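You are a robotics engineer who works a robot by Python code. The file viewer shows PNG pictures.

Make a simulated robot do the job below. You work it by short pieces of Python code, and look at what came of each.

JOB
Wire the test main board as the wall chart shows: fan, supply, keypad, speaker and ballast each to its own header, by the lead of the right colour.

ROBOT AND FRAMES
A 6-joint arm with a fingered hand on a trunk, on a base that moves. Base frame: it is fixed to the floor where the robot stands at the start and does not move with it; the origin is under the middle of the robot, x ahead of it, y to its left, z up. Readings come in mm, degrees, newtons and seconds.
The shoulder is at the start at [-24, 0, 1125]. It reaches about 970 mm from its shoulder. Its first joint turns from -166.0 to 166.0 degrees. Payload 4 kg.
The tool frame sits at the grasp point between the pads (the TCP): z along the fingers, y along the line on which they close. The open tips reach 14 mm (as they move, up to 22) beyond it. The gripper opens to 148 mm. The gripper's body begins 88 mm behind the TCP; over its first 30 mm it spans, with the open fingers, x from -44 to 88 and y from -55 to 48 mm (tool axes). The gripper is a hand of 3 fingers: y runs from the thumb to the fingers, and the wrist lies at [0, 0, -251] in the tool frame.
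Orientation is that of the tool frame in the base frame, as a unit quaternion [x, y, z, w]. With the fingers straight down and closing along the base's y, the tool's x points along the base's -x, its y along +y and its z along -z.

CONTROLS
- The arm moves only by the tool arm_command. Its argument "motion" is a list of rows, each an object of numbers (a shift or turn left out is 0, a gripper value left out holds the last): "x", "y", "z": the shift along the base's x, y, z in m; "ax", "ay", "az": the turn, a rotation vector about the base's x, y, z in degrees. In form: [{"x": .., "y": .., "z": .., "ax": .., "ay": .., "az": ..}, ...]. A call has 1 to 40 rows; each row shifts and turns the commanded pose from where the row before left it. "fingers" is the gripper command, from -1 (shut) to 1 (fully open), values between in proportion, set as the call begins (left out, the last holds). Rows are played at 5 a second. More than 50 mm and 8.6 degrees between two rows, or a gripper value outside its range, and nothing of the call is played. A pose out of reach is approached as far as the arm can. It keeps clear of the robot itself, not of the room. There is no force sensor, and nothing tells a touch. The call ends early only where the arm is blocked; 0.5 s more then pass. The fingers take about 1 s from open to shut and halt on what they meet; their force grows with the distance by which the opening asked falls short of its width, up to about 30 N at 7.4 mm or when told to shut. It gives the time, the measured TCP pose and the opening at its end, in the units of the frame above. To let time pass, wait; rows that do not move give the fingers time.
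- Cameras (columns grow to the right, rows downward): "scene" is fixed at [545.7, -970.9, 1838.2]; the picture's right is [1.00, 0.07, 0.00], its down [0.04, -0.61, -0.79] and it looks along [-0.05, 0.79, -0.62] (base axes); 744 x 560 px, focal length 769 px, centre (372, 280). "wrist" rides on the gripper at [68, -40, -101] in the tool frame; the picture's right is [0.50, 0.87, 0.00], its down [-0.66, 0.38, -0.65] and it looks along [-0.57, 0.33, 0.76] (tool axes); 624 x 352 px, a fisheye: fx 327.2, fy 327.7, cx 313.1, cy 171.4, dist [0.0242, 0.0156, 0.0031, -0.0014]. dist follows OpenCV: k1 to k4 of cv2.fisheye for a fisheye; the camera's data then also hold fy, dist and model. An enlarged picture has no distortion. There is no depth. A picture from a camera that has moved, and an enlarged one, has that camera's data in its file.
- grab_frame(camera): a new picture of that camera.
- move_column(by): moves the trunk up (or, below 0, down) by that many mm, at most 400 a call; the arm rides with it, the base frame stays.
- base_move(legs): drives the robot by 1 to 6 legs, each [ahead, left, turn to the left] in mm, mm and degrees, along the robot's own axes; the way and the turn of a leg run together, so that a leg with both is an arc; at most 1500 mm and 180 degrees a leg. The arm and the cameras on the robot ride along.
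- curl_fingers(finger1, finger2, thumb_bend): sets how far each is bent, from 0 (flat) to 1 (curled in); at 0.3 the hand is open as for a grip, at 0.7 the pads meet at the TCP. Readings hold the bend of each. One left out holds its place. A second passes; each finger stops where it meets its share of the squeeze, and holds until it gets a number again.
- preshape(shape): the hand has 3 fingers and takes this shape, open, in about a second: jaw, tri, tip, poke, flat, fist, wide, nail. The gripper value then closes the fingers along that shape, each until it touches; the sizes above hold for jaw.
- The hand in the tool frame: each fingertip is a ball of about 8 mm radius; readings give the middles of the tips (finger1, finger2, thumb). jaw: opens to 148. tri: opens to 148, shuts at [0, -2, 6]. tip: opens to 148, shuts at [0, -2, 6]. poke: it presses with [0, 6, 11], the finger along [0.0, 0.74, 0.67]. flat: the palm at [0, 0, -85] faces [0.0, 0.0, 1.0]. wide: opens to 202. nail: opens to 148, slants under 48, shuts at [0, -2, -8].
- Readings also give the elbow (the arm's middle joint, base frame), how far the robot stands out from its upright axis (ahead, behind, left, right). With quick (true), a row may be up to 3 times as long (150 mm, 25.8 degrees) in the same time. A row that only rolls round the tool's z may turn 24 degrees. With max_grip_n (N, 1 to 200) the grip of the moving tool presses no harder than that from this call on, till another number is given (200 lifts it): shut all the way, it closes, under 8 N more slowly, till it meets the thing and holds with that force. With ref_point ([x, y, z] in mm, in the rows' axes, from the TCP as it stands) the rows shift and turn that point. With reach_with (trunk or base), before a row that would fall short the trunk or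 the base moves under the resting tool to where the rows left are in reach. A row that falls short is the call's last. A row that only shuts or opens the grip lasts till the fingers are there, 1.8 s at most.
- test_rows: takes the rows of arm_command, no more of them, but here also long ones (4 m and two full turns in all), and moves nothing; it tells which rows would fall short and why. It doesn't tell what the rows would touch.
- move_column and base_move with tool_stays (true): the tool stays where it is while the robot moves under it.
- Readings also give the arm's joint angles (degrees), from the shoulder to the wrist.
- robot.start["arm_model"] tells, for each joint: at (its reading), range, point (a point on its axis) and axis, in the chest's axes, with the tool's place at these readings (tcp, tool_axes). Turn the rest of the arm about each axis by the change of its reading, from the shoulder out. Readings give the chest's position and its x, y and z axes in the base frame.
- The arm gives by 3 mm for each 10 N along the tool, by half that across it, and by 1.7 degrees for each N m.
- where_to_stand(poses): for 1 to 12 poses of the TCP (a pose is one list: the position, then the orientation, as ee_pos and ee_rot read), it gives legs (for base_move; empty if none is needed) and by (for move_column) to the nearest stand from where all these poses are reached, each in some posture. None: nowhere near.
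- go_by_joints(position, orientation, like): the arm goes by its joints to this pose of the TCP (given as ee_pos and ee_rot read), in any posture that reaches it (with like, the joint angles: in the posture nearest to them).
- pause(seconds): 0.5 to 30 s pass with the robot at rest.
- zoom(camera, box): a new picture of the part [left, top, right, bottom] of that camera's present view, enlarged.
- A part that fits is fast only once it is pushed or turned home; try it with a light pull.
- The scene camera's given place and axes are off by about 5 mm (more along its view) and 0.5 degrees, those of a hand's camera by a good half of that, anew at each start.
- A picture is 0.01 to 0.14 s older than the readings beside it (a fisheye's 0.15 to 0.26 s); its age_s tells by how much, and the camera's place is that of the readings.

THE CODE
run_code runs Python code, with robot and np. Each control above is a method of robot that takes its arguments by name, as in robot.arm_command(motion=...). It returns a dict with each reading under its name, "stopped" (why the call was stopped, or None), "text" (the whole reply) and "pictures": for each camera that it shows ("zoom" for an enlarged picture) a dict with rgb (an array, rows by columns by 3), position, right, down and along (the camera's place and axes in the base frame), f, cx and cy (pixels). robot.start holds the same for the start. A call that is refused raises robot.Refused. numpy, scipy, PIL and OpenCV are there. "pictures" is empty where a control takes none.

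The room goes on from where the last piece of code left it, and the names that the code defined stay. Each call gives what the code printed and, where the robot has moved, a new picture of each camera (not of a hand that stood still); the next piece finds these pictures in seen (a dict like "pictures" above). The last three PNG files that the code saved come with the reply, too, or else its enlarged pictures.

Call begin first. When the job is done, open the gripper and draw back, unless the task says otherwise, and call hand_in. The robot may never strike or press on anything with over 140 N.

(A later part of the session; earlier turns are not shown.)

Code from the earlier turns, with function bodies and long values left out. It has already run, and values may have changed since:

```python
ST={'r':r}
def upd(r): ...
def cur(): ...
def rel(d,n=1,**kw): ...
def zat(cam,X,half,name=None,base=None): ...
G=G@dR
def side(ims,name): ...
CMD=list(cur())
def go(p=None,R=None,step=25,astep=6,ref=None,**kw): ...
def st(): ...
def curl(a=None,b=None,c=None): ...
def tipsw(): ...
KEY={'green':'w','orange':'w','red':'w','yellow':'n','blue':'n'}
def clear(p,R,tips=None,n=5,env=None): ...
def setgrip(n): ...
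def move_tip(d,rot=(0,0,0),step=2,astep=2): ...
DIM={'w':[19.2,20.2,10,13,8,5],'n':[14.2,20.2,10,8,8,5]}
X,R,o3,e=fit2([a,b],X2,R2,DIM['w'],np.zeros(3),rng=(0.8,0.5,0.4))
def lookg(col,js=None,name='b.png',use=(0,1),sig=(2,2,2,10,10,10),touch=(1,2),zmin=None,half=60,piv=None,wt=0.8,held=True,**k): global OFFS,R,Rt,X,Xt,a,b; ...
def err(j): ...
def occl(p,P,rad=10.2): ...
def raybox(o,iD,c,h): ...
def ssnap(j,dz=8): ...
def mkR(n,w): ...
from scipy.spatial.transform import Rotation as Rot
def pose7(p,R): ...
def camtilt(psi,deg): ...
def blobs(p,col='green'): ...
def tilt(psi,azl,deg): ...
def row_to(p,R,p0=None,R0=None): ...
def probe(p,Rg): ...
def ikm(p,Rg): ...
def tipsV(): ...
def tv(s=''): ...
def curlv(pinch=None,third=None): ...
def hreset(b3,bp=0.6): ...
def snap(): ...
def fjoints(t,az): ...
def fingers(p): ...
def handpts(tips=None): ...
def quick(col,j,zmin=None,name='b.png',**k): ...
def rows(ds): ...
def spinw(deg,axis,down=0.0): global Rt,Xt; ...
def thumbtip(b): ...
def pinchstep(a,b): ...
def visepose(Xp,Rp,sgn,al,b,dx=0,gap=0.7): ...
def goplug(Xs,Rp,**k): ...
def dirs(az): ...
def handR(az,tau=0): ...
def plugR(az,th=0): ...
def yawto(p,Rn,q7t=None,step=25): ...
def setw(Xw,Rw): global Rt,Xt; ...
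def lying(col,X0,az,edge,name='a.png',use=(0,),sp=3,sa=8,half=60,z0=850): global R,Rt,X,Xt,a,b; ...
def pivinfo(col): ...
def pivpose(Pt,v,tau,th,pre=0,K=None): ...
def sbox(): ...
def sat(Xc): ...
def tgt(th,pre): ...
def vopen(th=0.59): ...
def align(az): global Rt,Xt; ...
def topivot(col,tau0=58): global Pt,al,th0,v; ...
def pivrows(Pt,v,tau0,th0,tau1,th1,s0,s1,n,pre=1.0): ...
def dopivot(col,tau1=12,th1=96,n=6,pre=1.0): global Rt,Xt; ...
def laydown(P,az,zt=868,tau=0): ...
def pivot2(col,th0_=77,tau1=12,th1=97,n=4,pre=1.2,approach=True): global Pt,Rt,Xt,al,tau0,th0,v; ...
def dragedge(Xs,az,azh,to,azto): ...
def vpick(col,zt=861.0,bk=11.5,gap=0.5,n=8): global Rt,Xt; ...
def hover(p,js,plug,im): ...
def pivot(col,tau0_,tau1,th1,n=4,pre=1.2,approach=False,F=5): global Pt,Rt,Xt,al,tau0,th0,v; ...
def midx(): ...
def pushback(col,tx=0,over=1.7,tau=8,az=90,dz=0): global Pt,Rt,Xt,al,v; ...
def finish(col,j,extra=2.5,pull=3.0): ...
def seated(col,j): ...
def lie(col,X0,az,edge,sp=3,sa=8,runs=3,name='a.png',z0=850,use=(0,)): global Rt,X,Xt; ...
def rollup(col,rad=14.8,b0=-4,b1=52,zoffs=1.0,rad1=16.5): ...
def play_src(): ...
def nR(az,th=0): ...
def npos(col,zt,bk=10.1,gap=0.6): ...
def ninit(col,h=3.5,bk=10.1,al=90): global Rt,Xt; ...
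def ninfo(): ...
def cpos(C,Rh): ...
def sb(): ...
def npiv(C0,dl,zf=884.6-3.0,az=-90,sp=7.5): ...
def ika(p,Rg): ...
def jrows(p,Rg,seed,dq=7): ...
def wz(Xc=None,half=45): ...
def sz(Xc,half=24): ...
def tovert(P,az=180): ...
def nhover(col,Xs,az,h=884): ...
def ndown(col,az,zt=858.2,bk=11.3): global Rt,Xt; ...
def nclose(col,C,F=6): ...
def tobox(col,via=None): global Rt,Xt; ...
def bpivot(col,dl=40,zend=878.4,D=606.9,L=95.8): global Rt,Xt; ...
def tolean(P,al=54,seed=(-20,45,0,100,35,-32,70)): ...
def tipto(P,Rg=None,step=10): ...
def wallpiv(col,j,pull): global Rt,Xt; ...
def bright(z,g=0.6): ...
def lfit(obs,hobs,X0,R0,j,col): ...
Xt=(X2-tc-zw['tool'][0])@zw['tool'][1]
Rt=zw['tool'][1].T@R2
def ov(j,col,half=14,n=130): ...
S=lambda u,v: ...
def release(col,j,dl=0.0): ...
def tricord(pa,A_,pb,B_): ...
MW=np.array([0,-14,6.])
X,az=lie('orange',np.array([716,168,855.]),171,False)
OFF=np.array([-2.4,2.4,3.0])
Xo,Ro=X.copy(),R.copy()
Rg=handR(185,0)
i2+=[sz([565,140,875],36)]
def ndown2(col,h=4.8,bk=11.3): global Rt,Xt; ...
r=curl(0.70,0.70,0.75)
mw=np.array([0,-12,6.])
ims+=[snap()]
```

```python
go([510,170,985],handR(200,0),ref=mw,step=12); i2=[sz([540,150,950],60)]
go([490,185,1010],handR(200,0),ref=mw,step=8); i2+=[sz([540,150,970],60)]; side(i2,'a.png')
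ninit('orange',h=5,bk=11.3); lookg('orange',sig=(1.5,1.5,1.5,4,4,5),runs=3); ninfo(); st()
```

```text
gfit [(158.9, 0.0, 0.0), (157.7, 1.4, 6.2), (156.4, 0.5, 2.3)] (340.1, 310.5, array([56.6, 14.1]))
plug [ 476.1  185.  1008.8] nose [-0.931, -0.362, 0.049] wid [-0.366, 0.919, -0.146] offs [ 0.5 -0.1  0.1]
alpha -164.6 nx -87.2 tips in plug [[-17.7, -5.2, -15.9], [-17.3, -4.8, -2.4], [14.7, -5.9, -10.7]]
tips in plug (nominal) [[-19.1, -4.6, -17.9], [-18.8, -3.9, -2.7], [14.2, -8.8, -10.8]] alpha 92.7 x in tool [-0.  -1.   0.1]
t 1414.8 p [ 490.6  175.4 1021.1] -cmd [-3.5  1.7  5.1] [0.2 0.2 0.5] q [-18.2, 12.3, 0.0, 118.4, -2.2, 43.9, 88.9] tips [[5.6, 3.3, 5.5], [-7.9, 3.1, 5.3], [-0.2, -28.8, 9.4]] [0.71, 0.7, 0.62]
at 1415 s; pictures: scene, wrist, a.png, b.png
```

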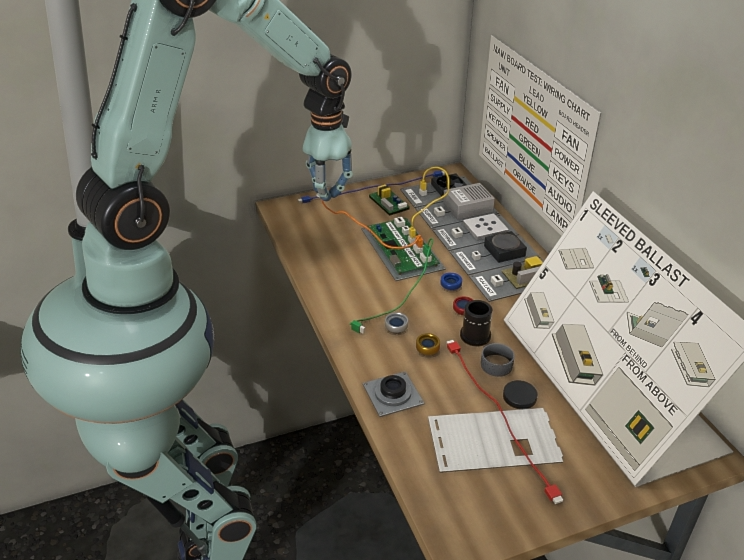

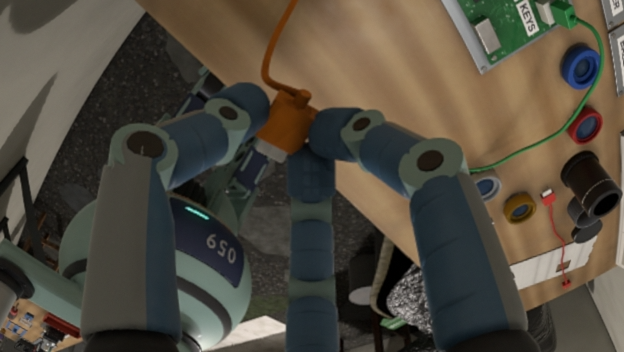

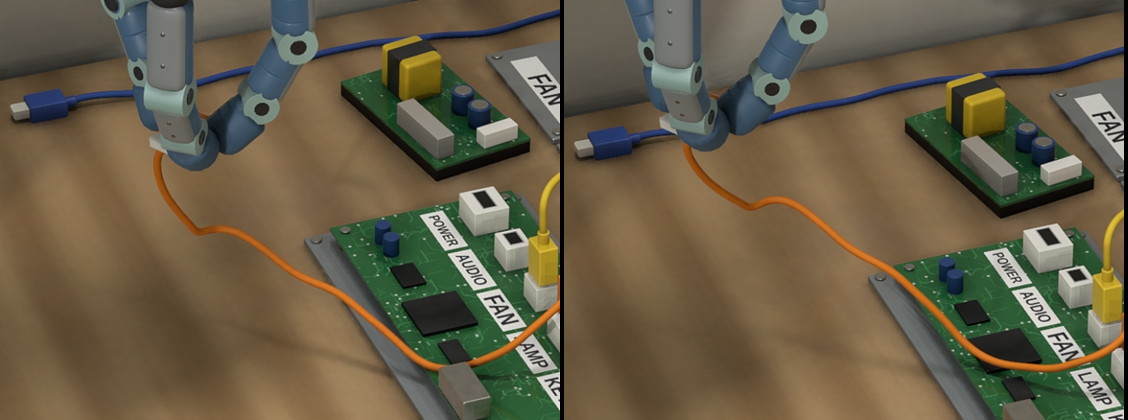

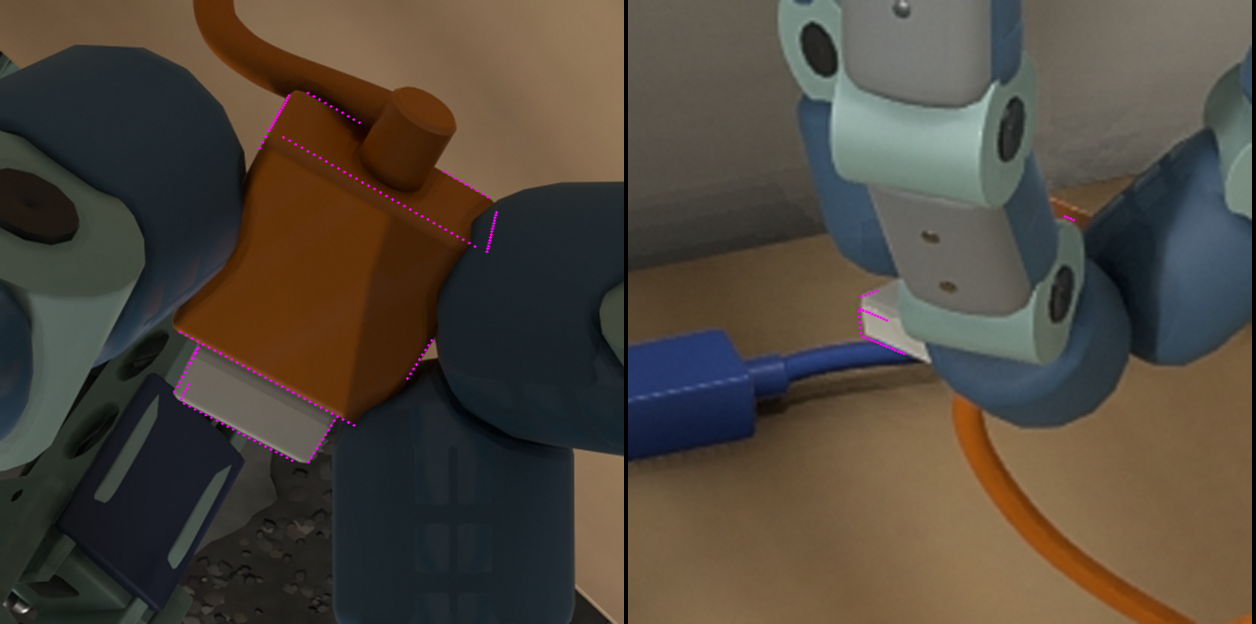

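```python
Cc=Xt-10.1*Rt[:,2]
go([540,200,960],handR(270,0),ref=Cc,step=15,astep=7); go([590,190,920],handR(270,0),ref=Cc,step=12); i2=[sz([610,140,890],50)]
go([608,93,905],handR(270,0),ref=Cc,step=10); go([609,93,888],handR(270,0),ref=Cc,step=8); i2+=[sz([610,140,890],50)]; side(i2,'a.png')
lookg('orange',sig=(1.2,1.5,2,4,4,4),runs=3); ninfo(); st()
```

```text
gfit [(328.3, 0.0, 0.0), (328.0, 0.3, 3.8), (326.9, 0.2, 1.1)] (723.1, 701.1, array([50.9, 67.7]))
plug [605.3  85.9 895.1] nose [0.072, -0.997, 0.014] wid [-0.984, -0.073, -0.162] offs [ 0.5 -0.1  0.1]
alpha -101.3 nx -86.1 tips in plug [[-18.9, -3.7, -14.7], [-17.2, -3.2, -2.0], [13.8, -5.1, -11.2]]
tips in plug (nominal) [[-20.3, -3.0, -16.6], [-19.3, -2.9, -1.5], [13.3, -8.0, -11.3]] alpha 90.8 x in tool [-0.1 -1.   0.2]
t 1423.0 p [618.9  96.7 907.8] -cmd [-3.5  2.9  6.8] [-0.1  0.1  0.3] q [-5.3, 36.5, 0.0, 98.6, -1.0, 39.0, 5.5] tips [[5.6, 3.3, 5.5], [-7.2, 2.6, 6.1], [-0.2, -28.8, 9.4]] [0.71, 0.7, 0.62]
at 1423 s; pictures: scene, wrist, a.png, b.png
```

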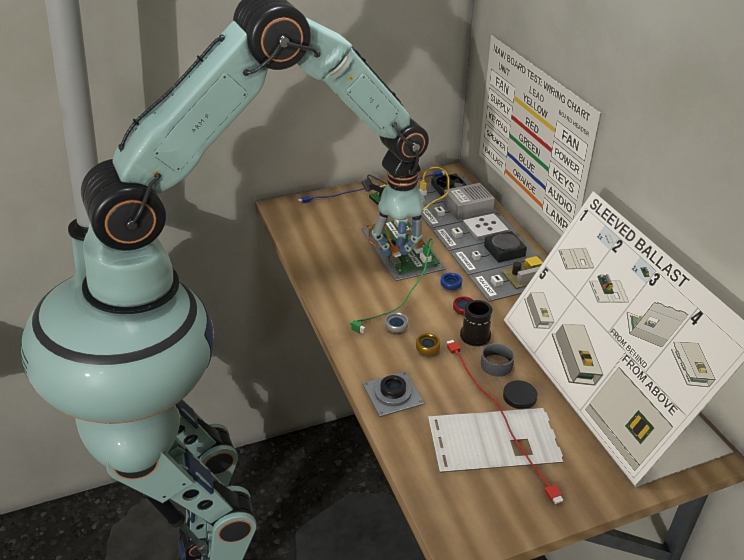

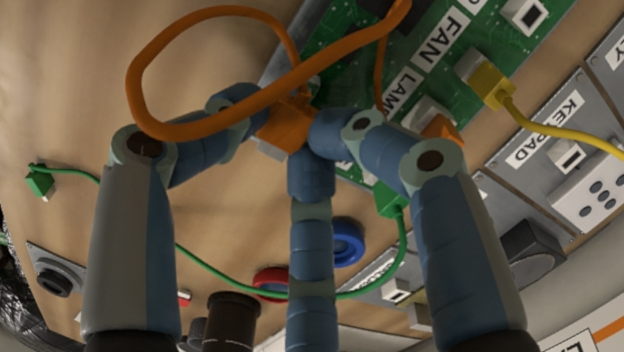

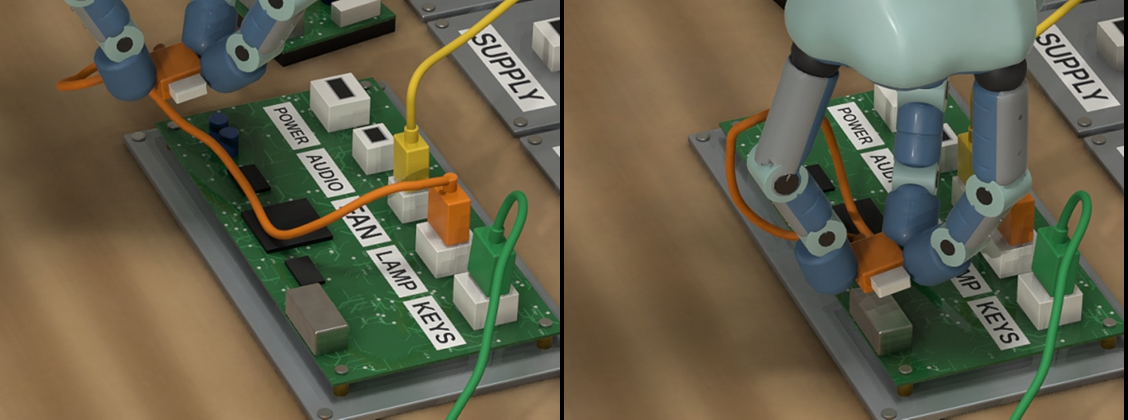

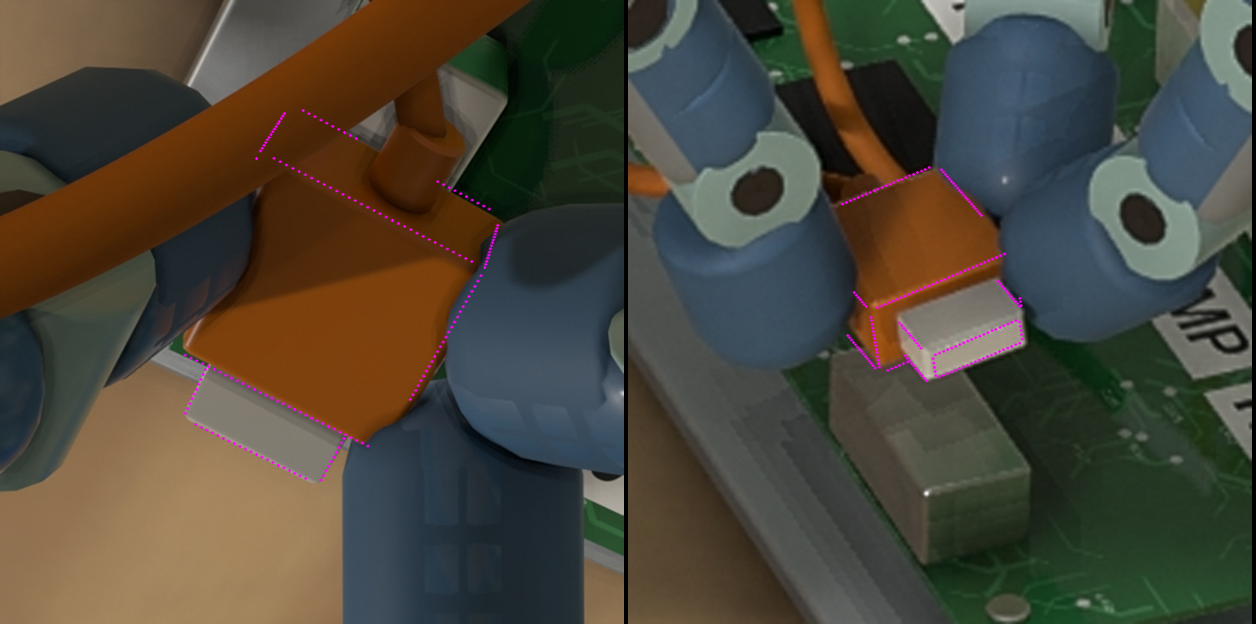

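```python
def bpivot(col,dl=33,zmid=880.2,D=606.9,L=95.8):
    global Xt,Rt
    Cc=X-10.1*R[:,2]; mc=np.array([0,-2.5-DIM[KEY[col]][0]/2,6.]); zt=(X+R@((np.array([0,4.5,6])-Xt)@Rt))[2]; dz=zt-(CMD[0]+CMD[1]@mc)[2]
    rel([D-Cc[0],L-Cc[1],-4],2); C0=CMD[0]+CMD[1]@mc; print(C0,'dz',dz)
    zf=zmid-dz+7.5*np.sin(np.radians(dl)); ims=[]
    for d_ in (0,dl/2,dl):
        go([C0[0],C0[1],zf-7.5*np.sin(np.radians(d_))],handR(-90,-d_),ref=mc,step=3,astep=5); ims+=[sb()]
    side(ims,'a.png'); ninit(col,h=0.3,al=90-dl,bk=11); lookg(col,sig=(1.5,1.5,2,5,4,4),runs=2); ninfo(); st()
bpivot('orange',33,880.2,D=607)
```

```text
[612.7  93.6 891. ] dz 6.073981098857303
gfit [(357.5, 0.0, 0.0), (357.4, 0.0, 0.0)] (644.4, 621.5, array([73.7, 98.1]))
plug [608.3  85.1 880.3] nose [0.054, -0.999, -0.005] wid [-0.998, -0.054, -0.016] offs [0.2 0.1 0.3]
alpha -5.7 nx -56.5 tips in plug [[-18.7, 4.9, -16.3], [-17.2, -2.2, -3.6], [14.3, 3.4, -8.9]]
tips in plug (nominal) [[-19.0, 5.9, -15.9], [-18.5, -2.5, -3.3], [14.2, 1.3, -11.1]] alpha 56.6 x in tool [-0.  -1.   0.1]
t 1427.7 p [621.9  98.7 884. ] -cmd [-2.9  1.8  4.8] [-0.2  0.5 -0. ] q [-19.5, 47.4, 0.0, 89.9, -40.3, 57.3, 47.5] tips [[7.4, 4.3, 5.0], [-7.2, 3.3, 6.1], [-0.7, -28.3, 9.5]] [0.7, 0.7, 0.62]
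at 1428 s; pictures: scene, wrist, a.png, b.png
```

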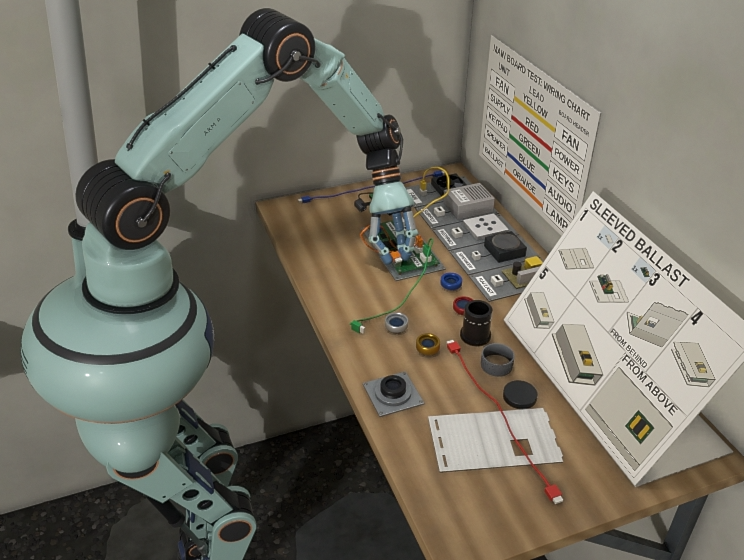

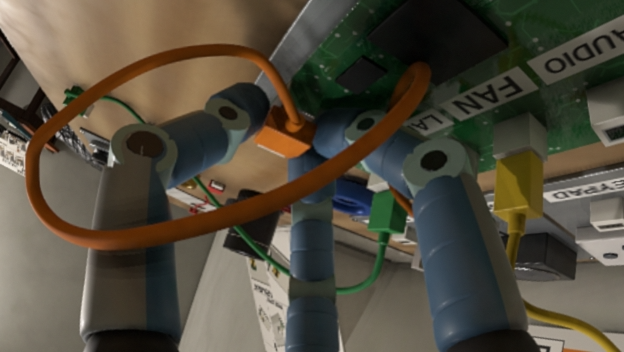

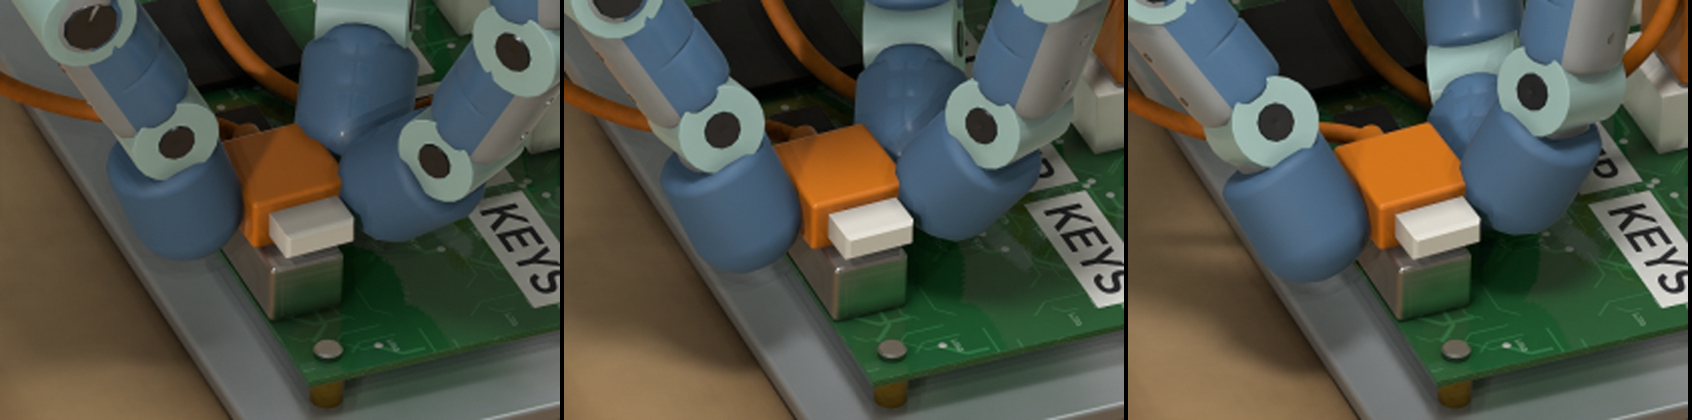

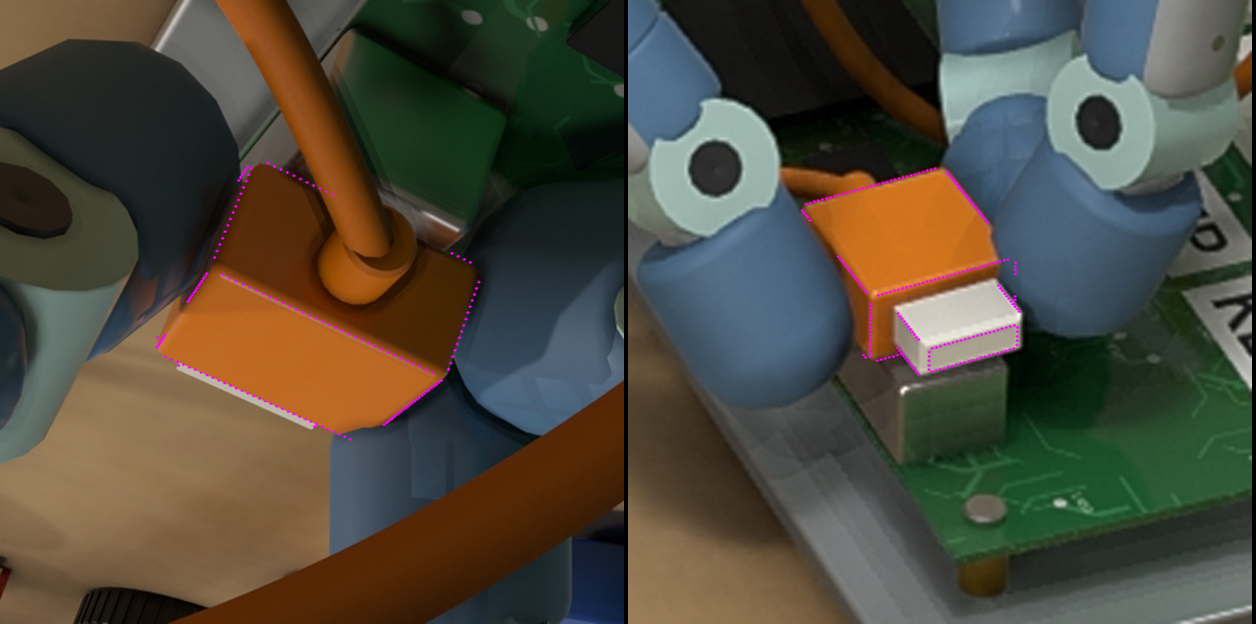

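```python
rel([0,0,16],4); upd(robot.pause(seconds=1.0)); lookg('orange',sig=(1.5,1.5,2,5,4,4),runs=2); ninfo(); st()
```

```text
gfit [(325.7, 0.0, 0.0), (323.4, 0.2, 0.3)] (649.1, 635.9, array([46.9, 88.6]))
plug [608.3  84.8 895.7] nose [0.063, -0.998, 0.026] wid [-0.997, -0.064, -0.036] offs [ 0.2 -0.1 -0. ]
alpha -6.9 nx -58.1 tips in plug [[-18.3, 4.6, -16.2], [-15.8, -2.4, -2.6], [14.7, 2.6, -9.0]]
tips in plug (nominal) [[-18.7, 5.5, -15.8], [-18.2, -2.5, -2.9], [14.5, 0.4, -11.2]] alpha 58.3 x in tool [-0.  -1.   0.1]
t 1429.9 p [621.4  98.9 898.6] -cmd [-3.3  2.   3.4] [-0.2  0.5 -0. ] q [-19.5, 45.6, 0.0, 90.3, -39.8, 58.3, 46.6] tips [[7.4, 4.3, 5.0], [-7.9, 2.3, 6.4], [-0.7, -28.3, 9.5]] [0.7, 0.7, 0.62]
at 1430 s; pictures: scene, wrist, b.png
```

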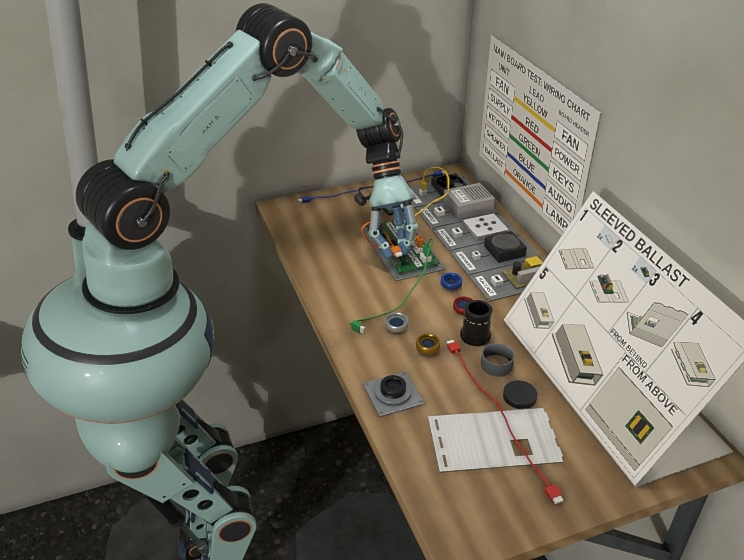

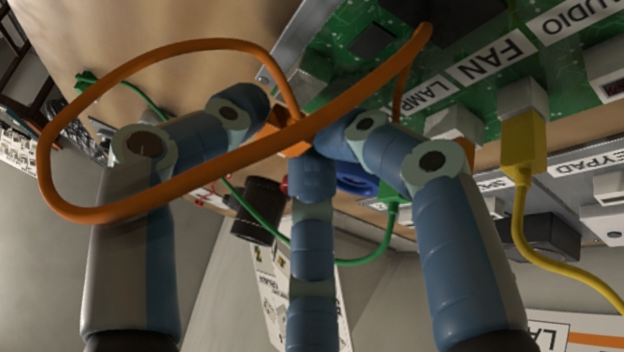

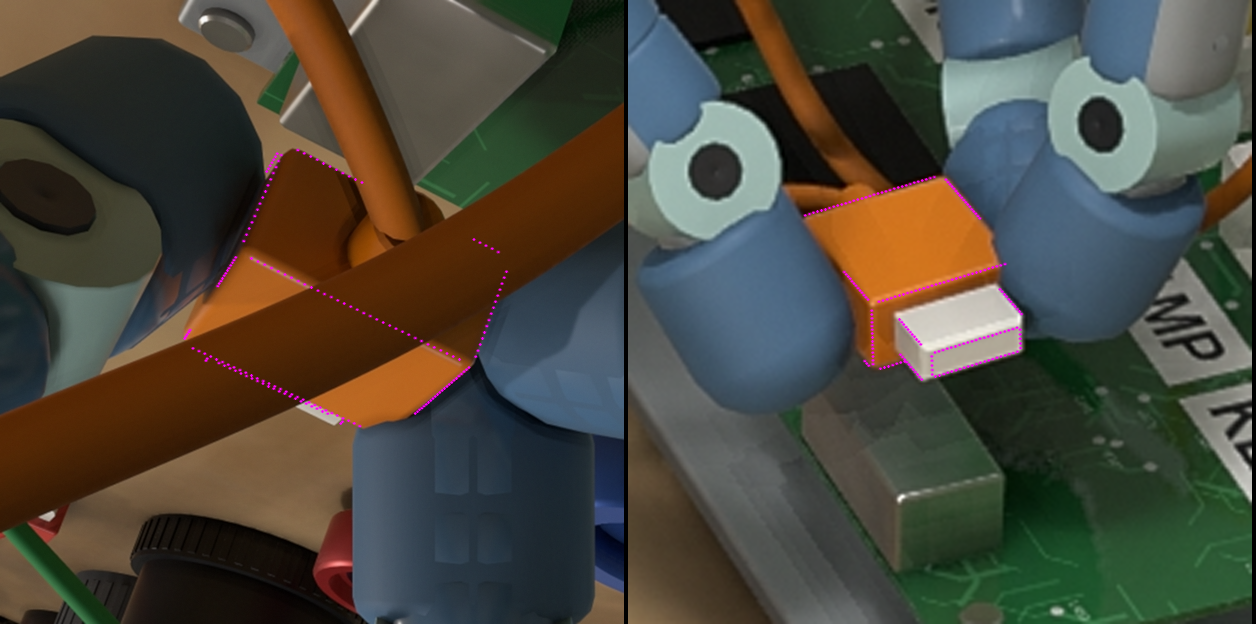

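```python
OFF=np.array([-3,2.2,4.0]); mw=np.array([0,-12,6.])
rel([0,0,45],3); go([625,70,975],handR(250,0),ref=mw,step=20,astep=7); go([690,10,985],handR(180,0),ref=mw,step=20,astep=7)
tolean([735,-20,975],56,seed=(8,40,0,110,-15,-35,100))
lookg('orange',sig=(1.2,1.5,2,5,4,4),runs=2); ninfo(); st()
z=zat('scene',np.array([720,20,910.]),80,'a.png')
```

```text
[ 5. 38.  0. 79.  1. 58. 85.] [ 10.  33.   0. 118. -17. -33. 100.] 17 path [[697.0, -10.0, 982.0], [716.0, -31.0, 962.0], [730.0, -44.0, 952.0], [738.0, -50.0, 950.0], [740.0, -46.0, 957.0], [734.0, -35.0, 972.0]]
None
gfit [(266.4, 0.0, 0.0), (265.2, 0.8, 1.9)] (510.1, 502.0, array([64. , 52.6]))
plug [730.6 -14.3 967.7] nose [-0.077, -0.014, -0.997] wid [0.056, 0.998, -0.019] offs [-0.1  0.2  0.1]
alpha -0.9 nx -60.5 tips in plug [[-17.9, 4.1, -18.0], [-16.2, -2.3, -4.0], [14.7, 2.1, -8.9]]
tips in plug (nominal) [[-18.3, 5.1, -17.6], [-18.6, -2.4, -4.4], [14.5, -0.2, -11.0]] alpha 60.5 x in tool [ 0.  -1.   0.1]
t 1439.3 p [726.7 -28.1 980.8] -cmd [-3.3  1.5  2.4] [-0.4 -0.   0.3] q [10.1, 31.9, 0.0, 118.8, -16.7, -33.3, 98.7] tips [[7.4, 4.3, 5.0], [-7.9, 2.3, 6.4], [-0.7, -28.3, 9.5]] [0.7, 0.7, 0.62]
at 1439 s; pictures: scene, wrist, b.png, a.png
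```

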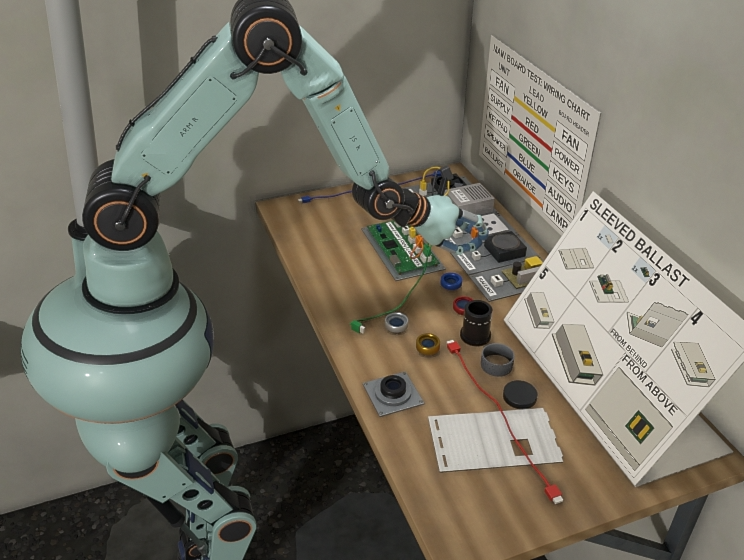

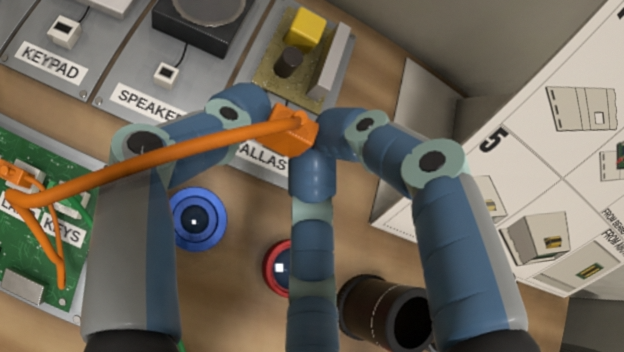

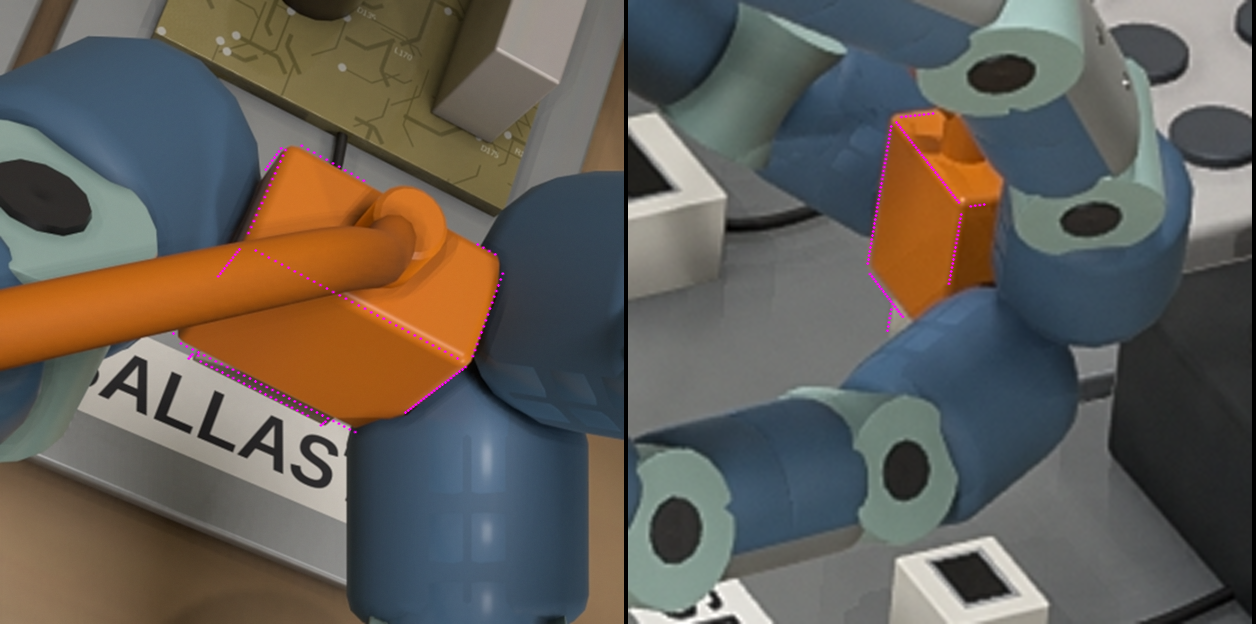

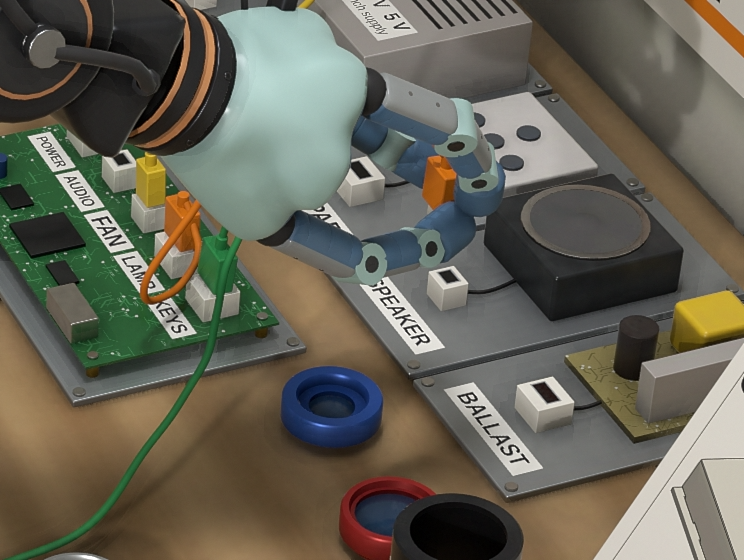

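```python
OFF=np.array([-3,1.8,2.8])
tipto([797,-33,915],handR(180,58),15); tipto([797,-33,879])
lookg('orange',js=[9],sig=(1.2,1.2,1.5,4,4,4),runs=3); ninfo(); st(); print(clear(*cur(),n=5))
side([sz([760,-40,880],40)],'a.png')
```

```text
camfix [ 1.2 -1.1  0.7] 209.1
gfit [(260.0, 0.0, 0.0), (259.6, 0.1, 0.1), (259.3, 0.6, 1.4)] (470.4, 462.1, array([69.3, 52.6]))
plug [797.8 -35.4 889.1] nose [-0.029, -0.039, -0.999] wid [0.048, 0.998, -0.041] offs [-0.3  0.1 -0.1]
alpha -3.7 nx -59.5 tips in plug [[-17.9, 3.8, -17.5], [-15.8, -2.9, -3.7], [15.0, 1.8, -9.4]]
tip-slot [14.8 -2.5 13.3] shoulder [15.  -2.2 21.3] rot err [-2.3  1.6 -2.8]
tips in plug (nominal) [[-18.2, 4.8, -17.2], [-18.2, -2.9, -4.1], [14.8, -0.5, -11.5]] alpha 59.6 x in tool [-0.  -1.   0.1]
t 1442.3 p [792.1 -47.3 903. ] -cmd [-3.9  1.2  4.5] [-0.3  0.1  0.4] q [10.8, 48.5, 0.0, 102.6, -17.3, -35.7, 98.7] tips [[7.4, 4.3, 5.0], [-7.9, 2.3, 6.4], [-0.7, -28.3, 9.5]] [0.7, 0.7, 0.62]
[('f3.0', 'ballast', 9.6), ('f2.0', 'ballast', 12.7), ('f2.1', 'sballast', 13.3), ('f2.0', 'sballast', 14.7), ('f1.0', 'ballast', 16.6)]
at 1442 s; pictures: scene, wrist, b.png, a.png
```

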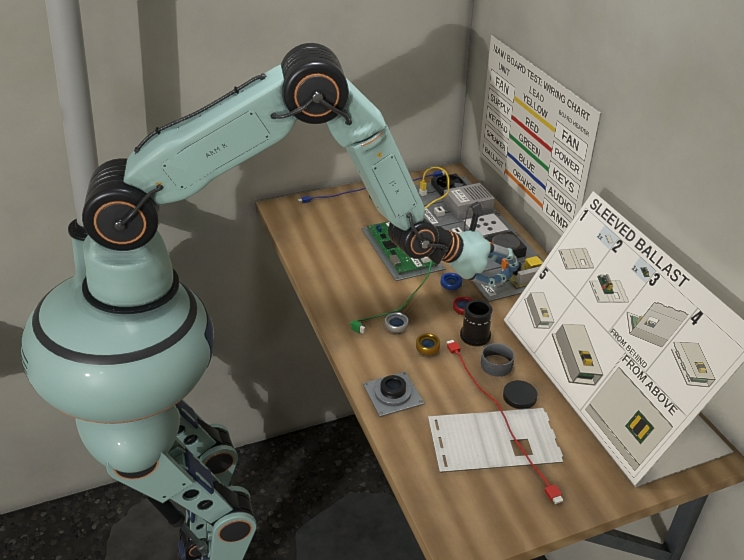

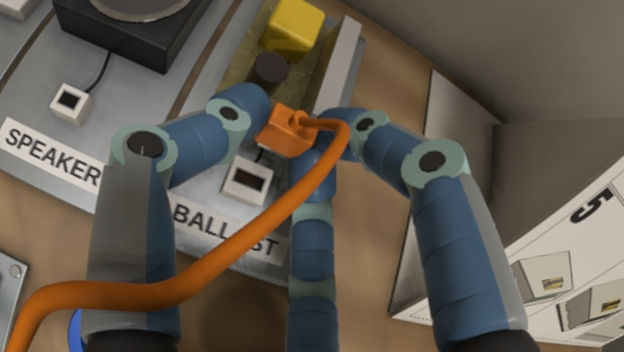

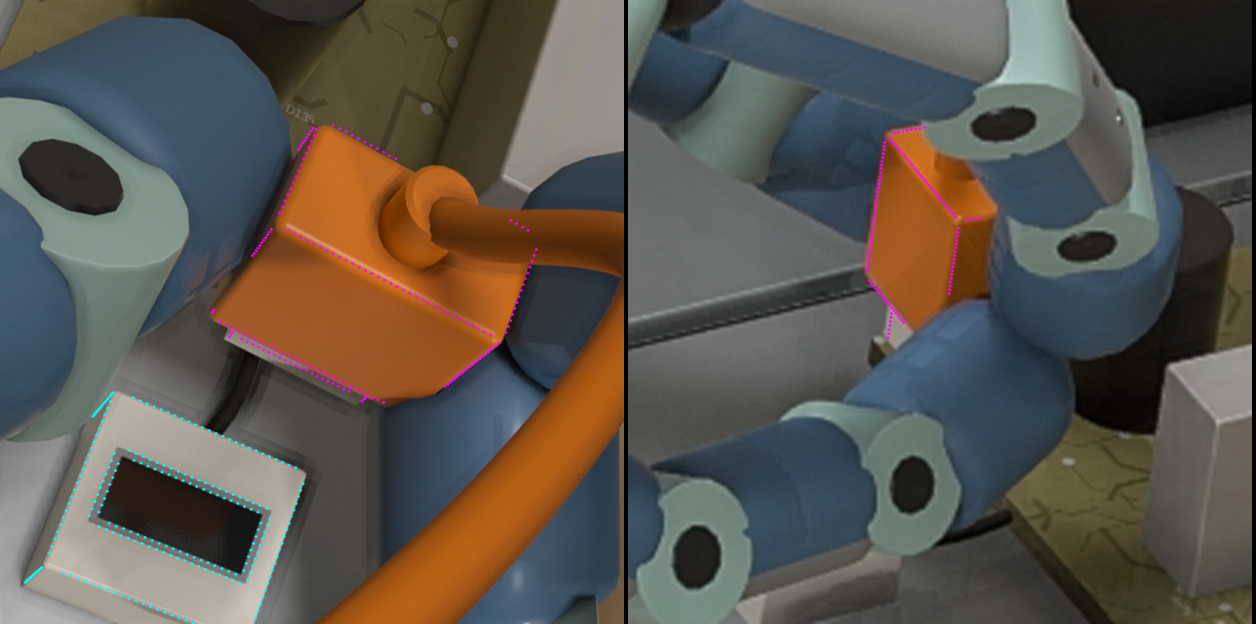

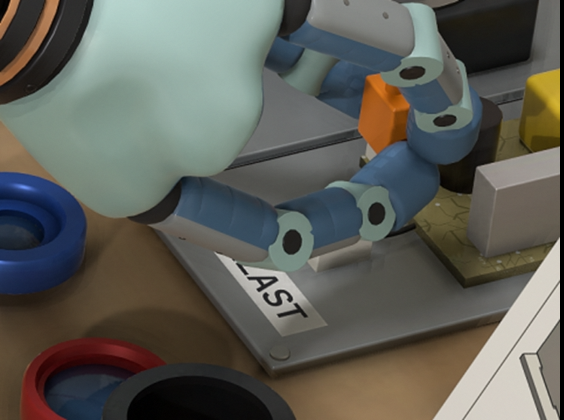

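```python
def wallpiv(col,j,pull,dL=0,dz=-3.5):
    global Xt,Rt
    e,re=err(j); hd=9 if KEY[col]=='w' else 6.5
    d=np.array([hd+5.0-e[0],dL-e[1],dz-e[2]]); print(clear(cur()[0]+d-[pull,0,0],CMD[1],n=3))
    move_tip([d[0],d[1],0],step=4); move_tip([0,0,d[2]],step=5); ims=[wz()]
    rel([-pull,0,0],3); ims+=[wz(),sz(G[j]+[0,0,10])]
    rel([3,0,0],2); rel([0,0,10],2); side(ims,'a.png')
    da=np.radians(max(pull-2.5,0)*2.5); f1=np.array([3,Xt[1],6]); Q=Rot.from_rotvec([0,da,0]).as_matrix(); Xt=f1+Q@(Xt-f1); Rt=Q@Rt
    lookg(col,js=[j],sig=(1.2,1.2,1.5,5,4,4),runs=3); ninfo(); st()
wallpiv('orange',9,5.3,dL=-3)
```

```text
[('f2.0', 'sballast', 2.2), ('f3.0', 'sballast', 4.7), ('f2.1', 'plates', 5.1)]
camfix [ 0.4 -1.4  0.2] 133.2
gfit [(189.4, 0.0, 0.0), (188.3, 0.4, 0.7), (187.6, 0.3, 0.4)] (322.5, 319.7, array([43., 52.]))
plug [796.4 -35.2 881.3] nose [0.173, -0.079, -0.982] wid [0.082, 0.994, -0.065] offs [-0.3  0.2 -0. ]
alpha -6.3 nx -47.8 tips in plug [[-17.7, 6.4, -15.9], [-16.4, -2.3, -5.1], [15.2, 1.8, -9.3]]
tip-slot [15.  -2.6  5.6] shoulder [13.6 -2.  13.5] rot err [ -4.2 -10.1  -4.4]
tips in plug (nominal) [[-18.0, 7.3, -15.4], [-18.0, -2.9, -4.1], [14.9, 0.1, -11.9]] alpha 48.0 x in tool [-0.  -1.   0.1]
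t 1447.0 p [790.1 -45.3 894.9] -cmd [-3.   3.7  3.2] [-0.3  0.1  0.4] q [10.8, 49.3, 0.0, 102.9, -16.9, -36.7, 98.2] tips [[7.4, 4.3, 5.0], [-6.5, 3.1, 6.0], [-0.7, -28.3, 9.5]] [0.7, 0.7, 0.62]
at 1447 s; pictures: scene, wrist, a.png, b.png
```

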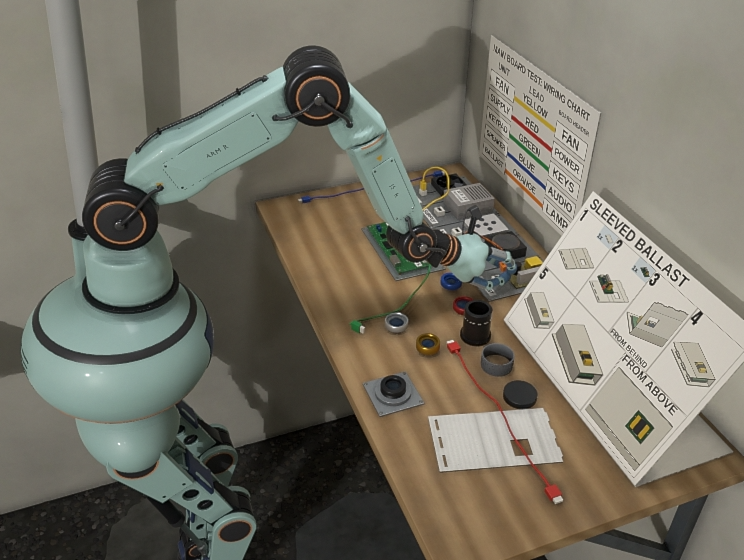

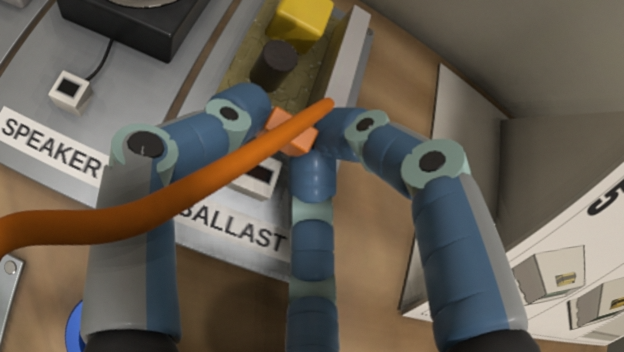

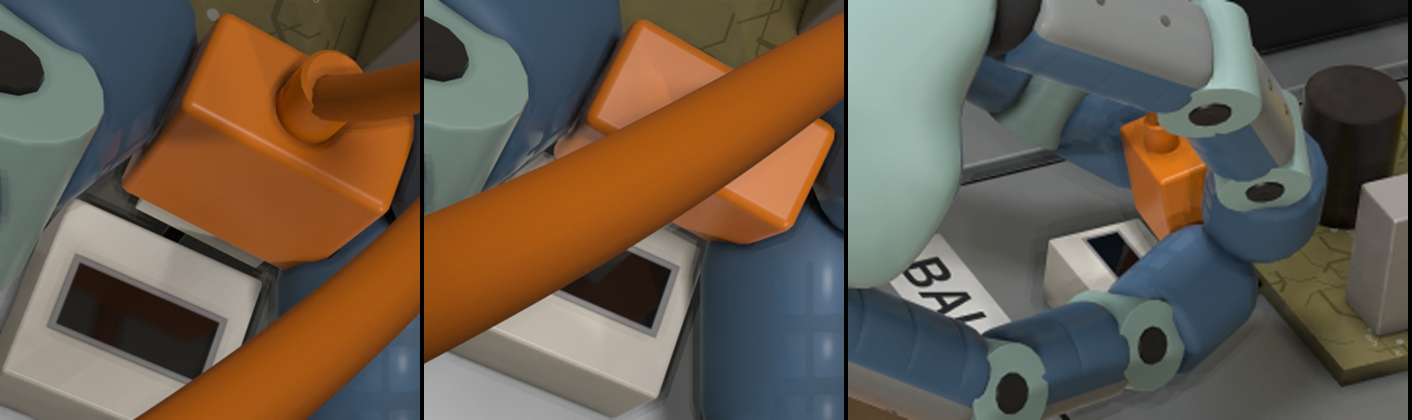

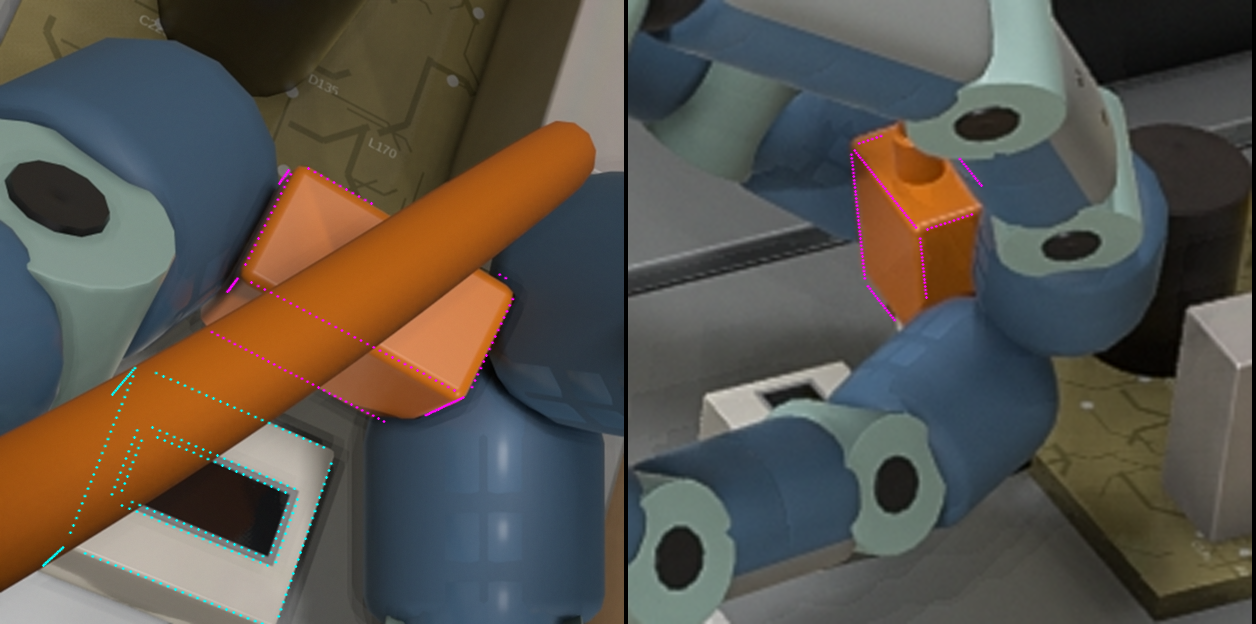

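```python
def wallback(col,j,push,dL=0,dz=-3.2):
    global Xt,Rt
    e,re=err(j); hd=9 if KEY[col]=='w' else 6.5
    d=np.array([-hd-5.3-e[0],dL-e[1],dz-e[2]]); print(clear(cur()[0]+d,CMD[1],n=4))
    move_tip([d[0],d[1],0],step=6); move_tip([0,0,d[2]],step=4); ims=[sz(G[j]+[0,0,10])]
    rel([push,0,0],3); ims+=[wz(),sz(G[j]+[0,0,10])]
    rel([-3,0,0],2); rel([0,0,11],2); side(ims,'a.png')
    t0=np.array([-4,Xt[1],6.]); Q=Rot.from_rotvec([0,-np.radians(max(push-2.5,0)*3),0]).as_matrix(); Xt=t0+Q@(Xt-t0); Rt=Q@Rt
    move_tip([24,0,0],step=6)
    lookg(col,js=[j],sig=(1.2,1.2,1.5,5,4,4),runs=3); ninfo(); st()
move_tip([0,0,2],rot=(2,4,2)); e,re=err(9); X=X+[0,0,2]
wallback('orange',9,5.6,dL=-3)
```

```text
[('f2.2', 'rring', -0.1), ('f2.1', 'rring', 3.4), ('f3.0', 'sballast', 6.3), ('f2.1', 'plates', 7.5)]
camfix [ 2.3 -0.7  3.4] 55.7
gfit [(212.1, 0.0, 0.0), (209.4, 0.3, 0.5), (208.7, 0.3, 0.5)] (457.5, 447.7, array([43. , 35.9]))
plug [793.  -33.5 884.6] nose [-0.118, -0.06, -0.991] wid [0.049, 0.997, -0.066] offs [-0.2 -0.1 -0.2]
alpha -10.1 nx -60.4 tips in plug [[-18.3, 6.2, -17.2], [-15.7, -0.4, -6.0], [15.7, 2.3, -12.1]]
tip-slot [ 9.3 -0.8  8.8] shoulder [10.2 -0.3 16.7] rot err [-3.6  6.7 -3. ]
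tips in plug (nominal) [[-17.6, 6.7, -18.1], [-17.2, -0.8, -4.9], [15.3, 0.1, -14.2]] alpha 60.8 x in tool [-0.  -1.   0.1]
t 1454.1 p [789.  -45.3 896.6] -cmd [-3.5  5.2  2.7] [-0.2  0.2  0.5] q [12.1, 47.9, 0.0, 101.2, -27.7, -30.8, 107.8] tips [[6.5, 5.4, 5.9], [-6.5, 3.1, 6.0], [-0.7, -28.3, 9.5]] [0.7, 0.7, 0.62]
at 1454 s; pictures: scene, wrist, a.png, b.png
```

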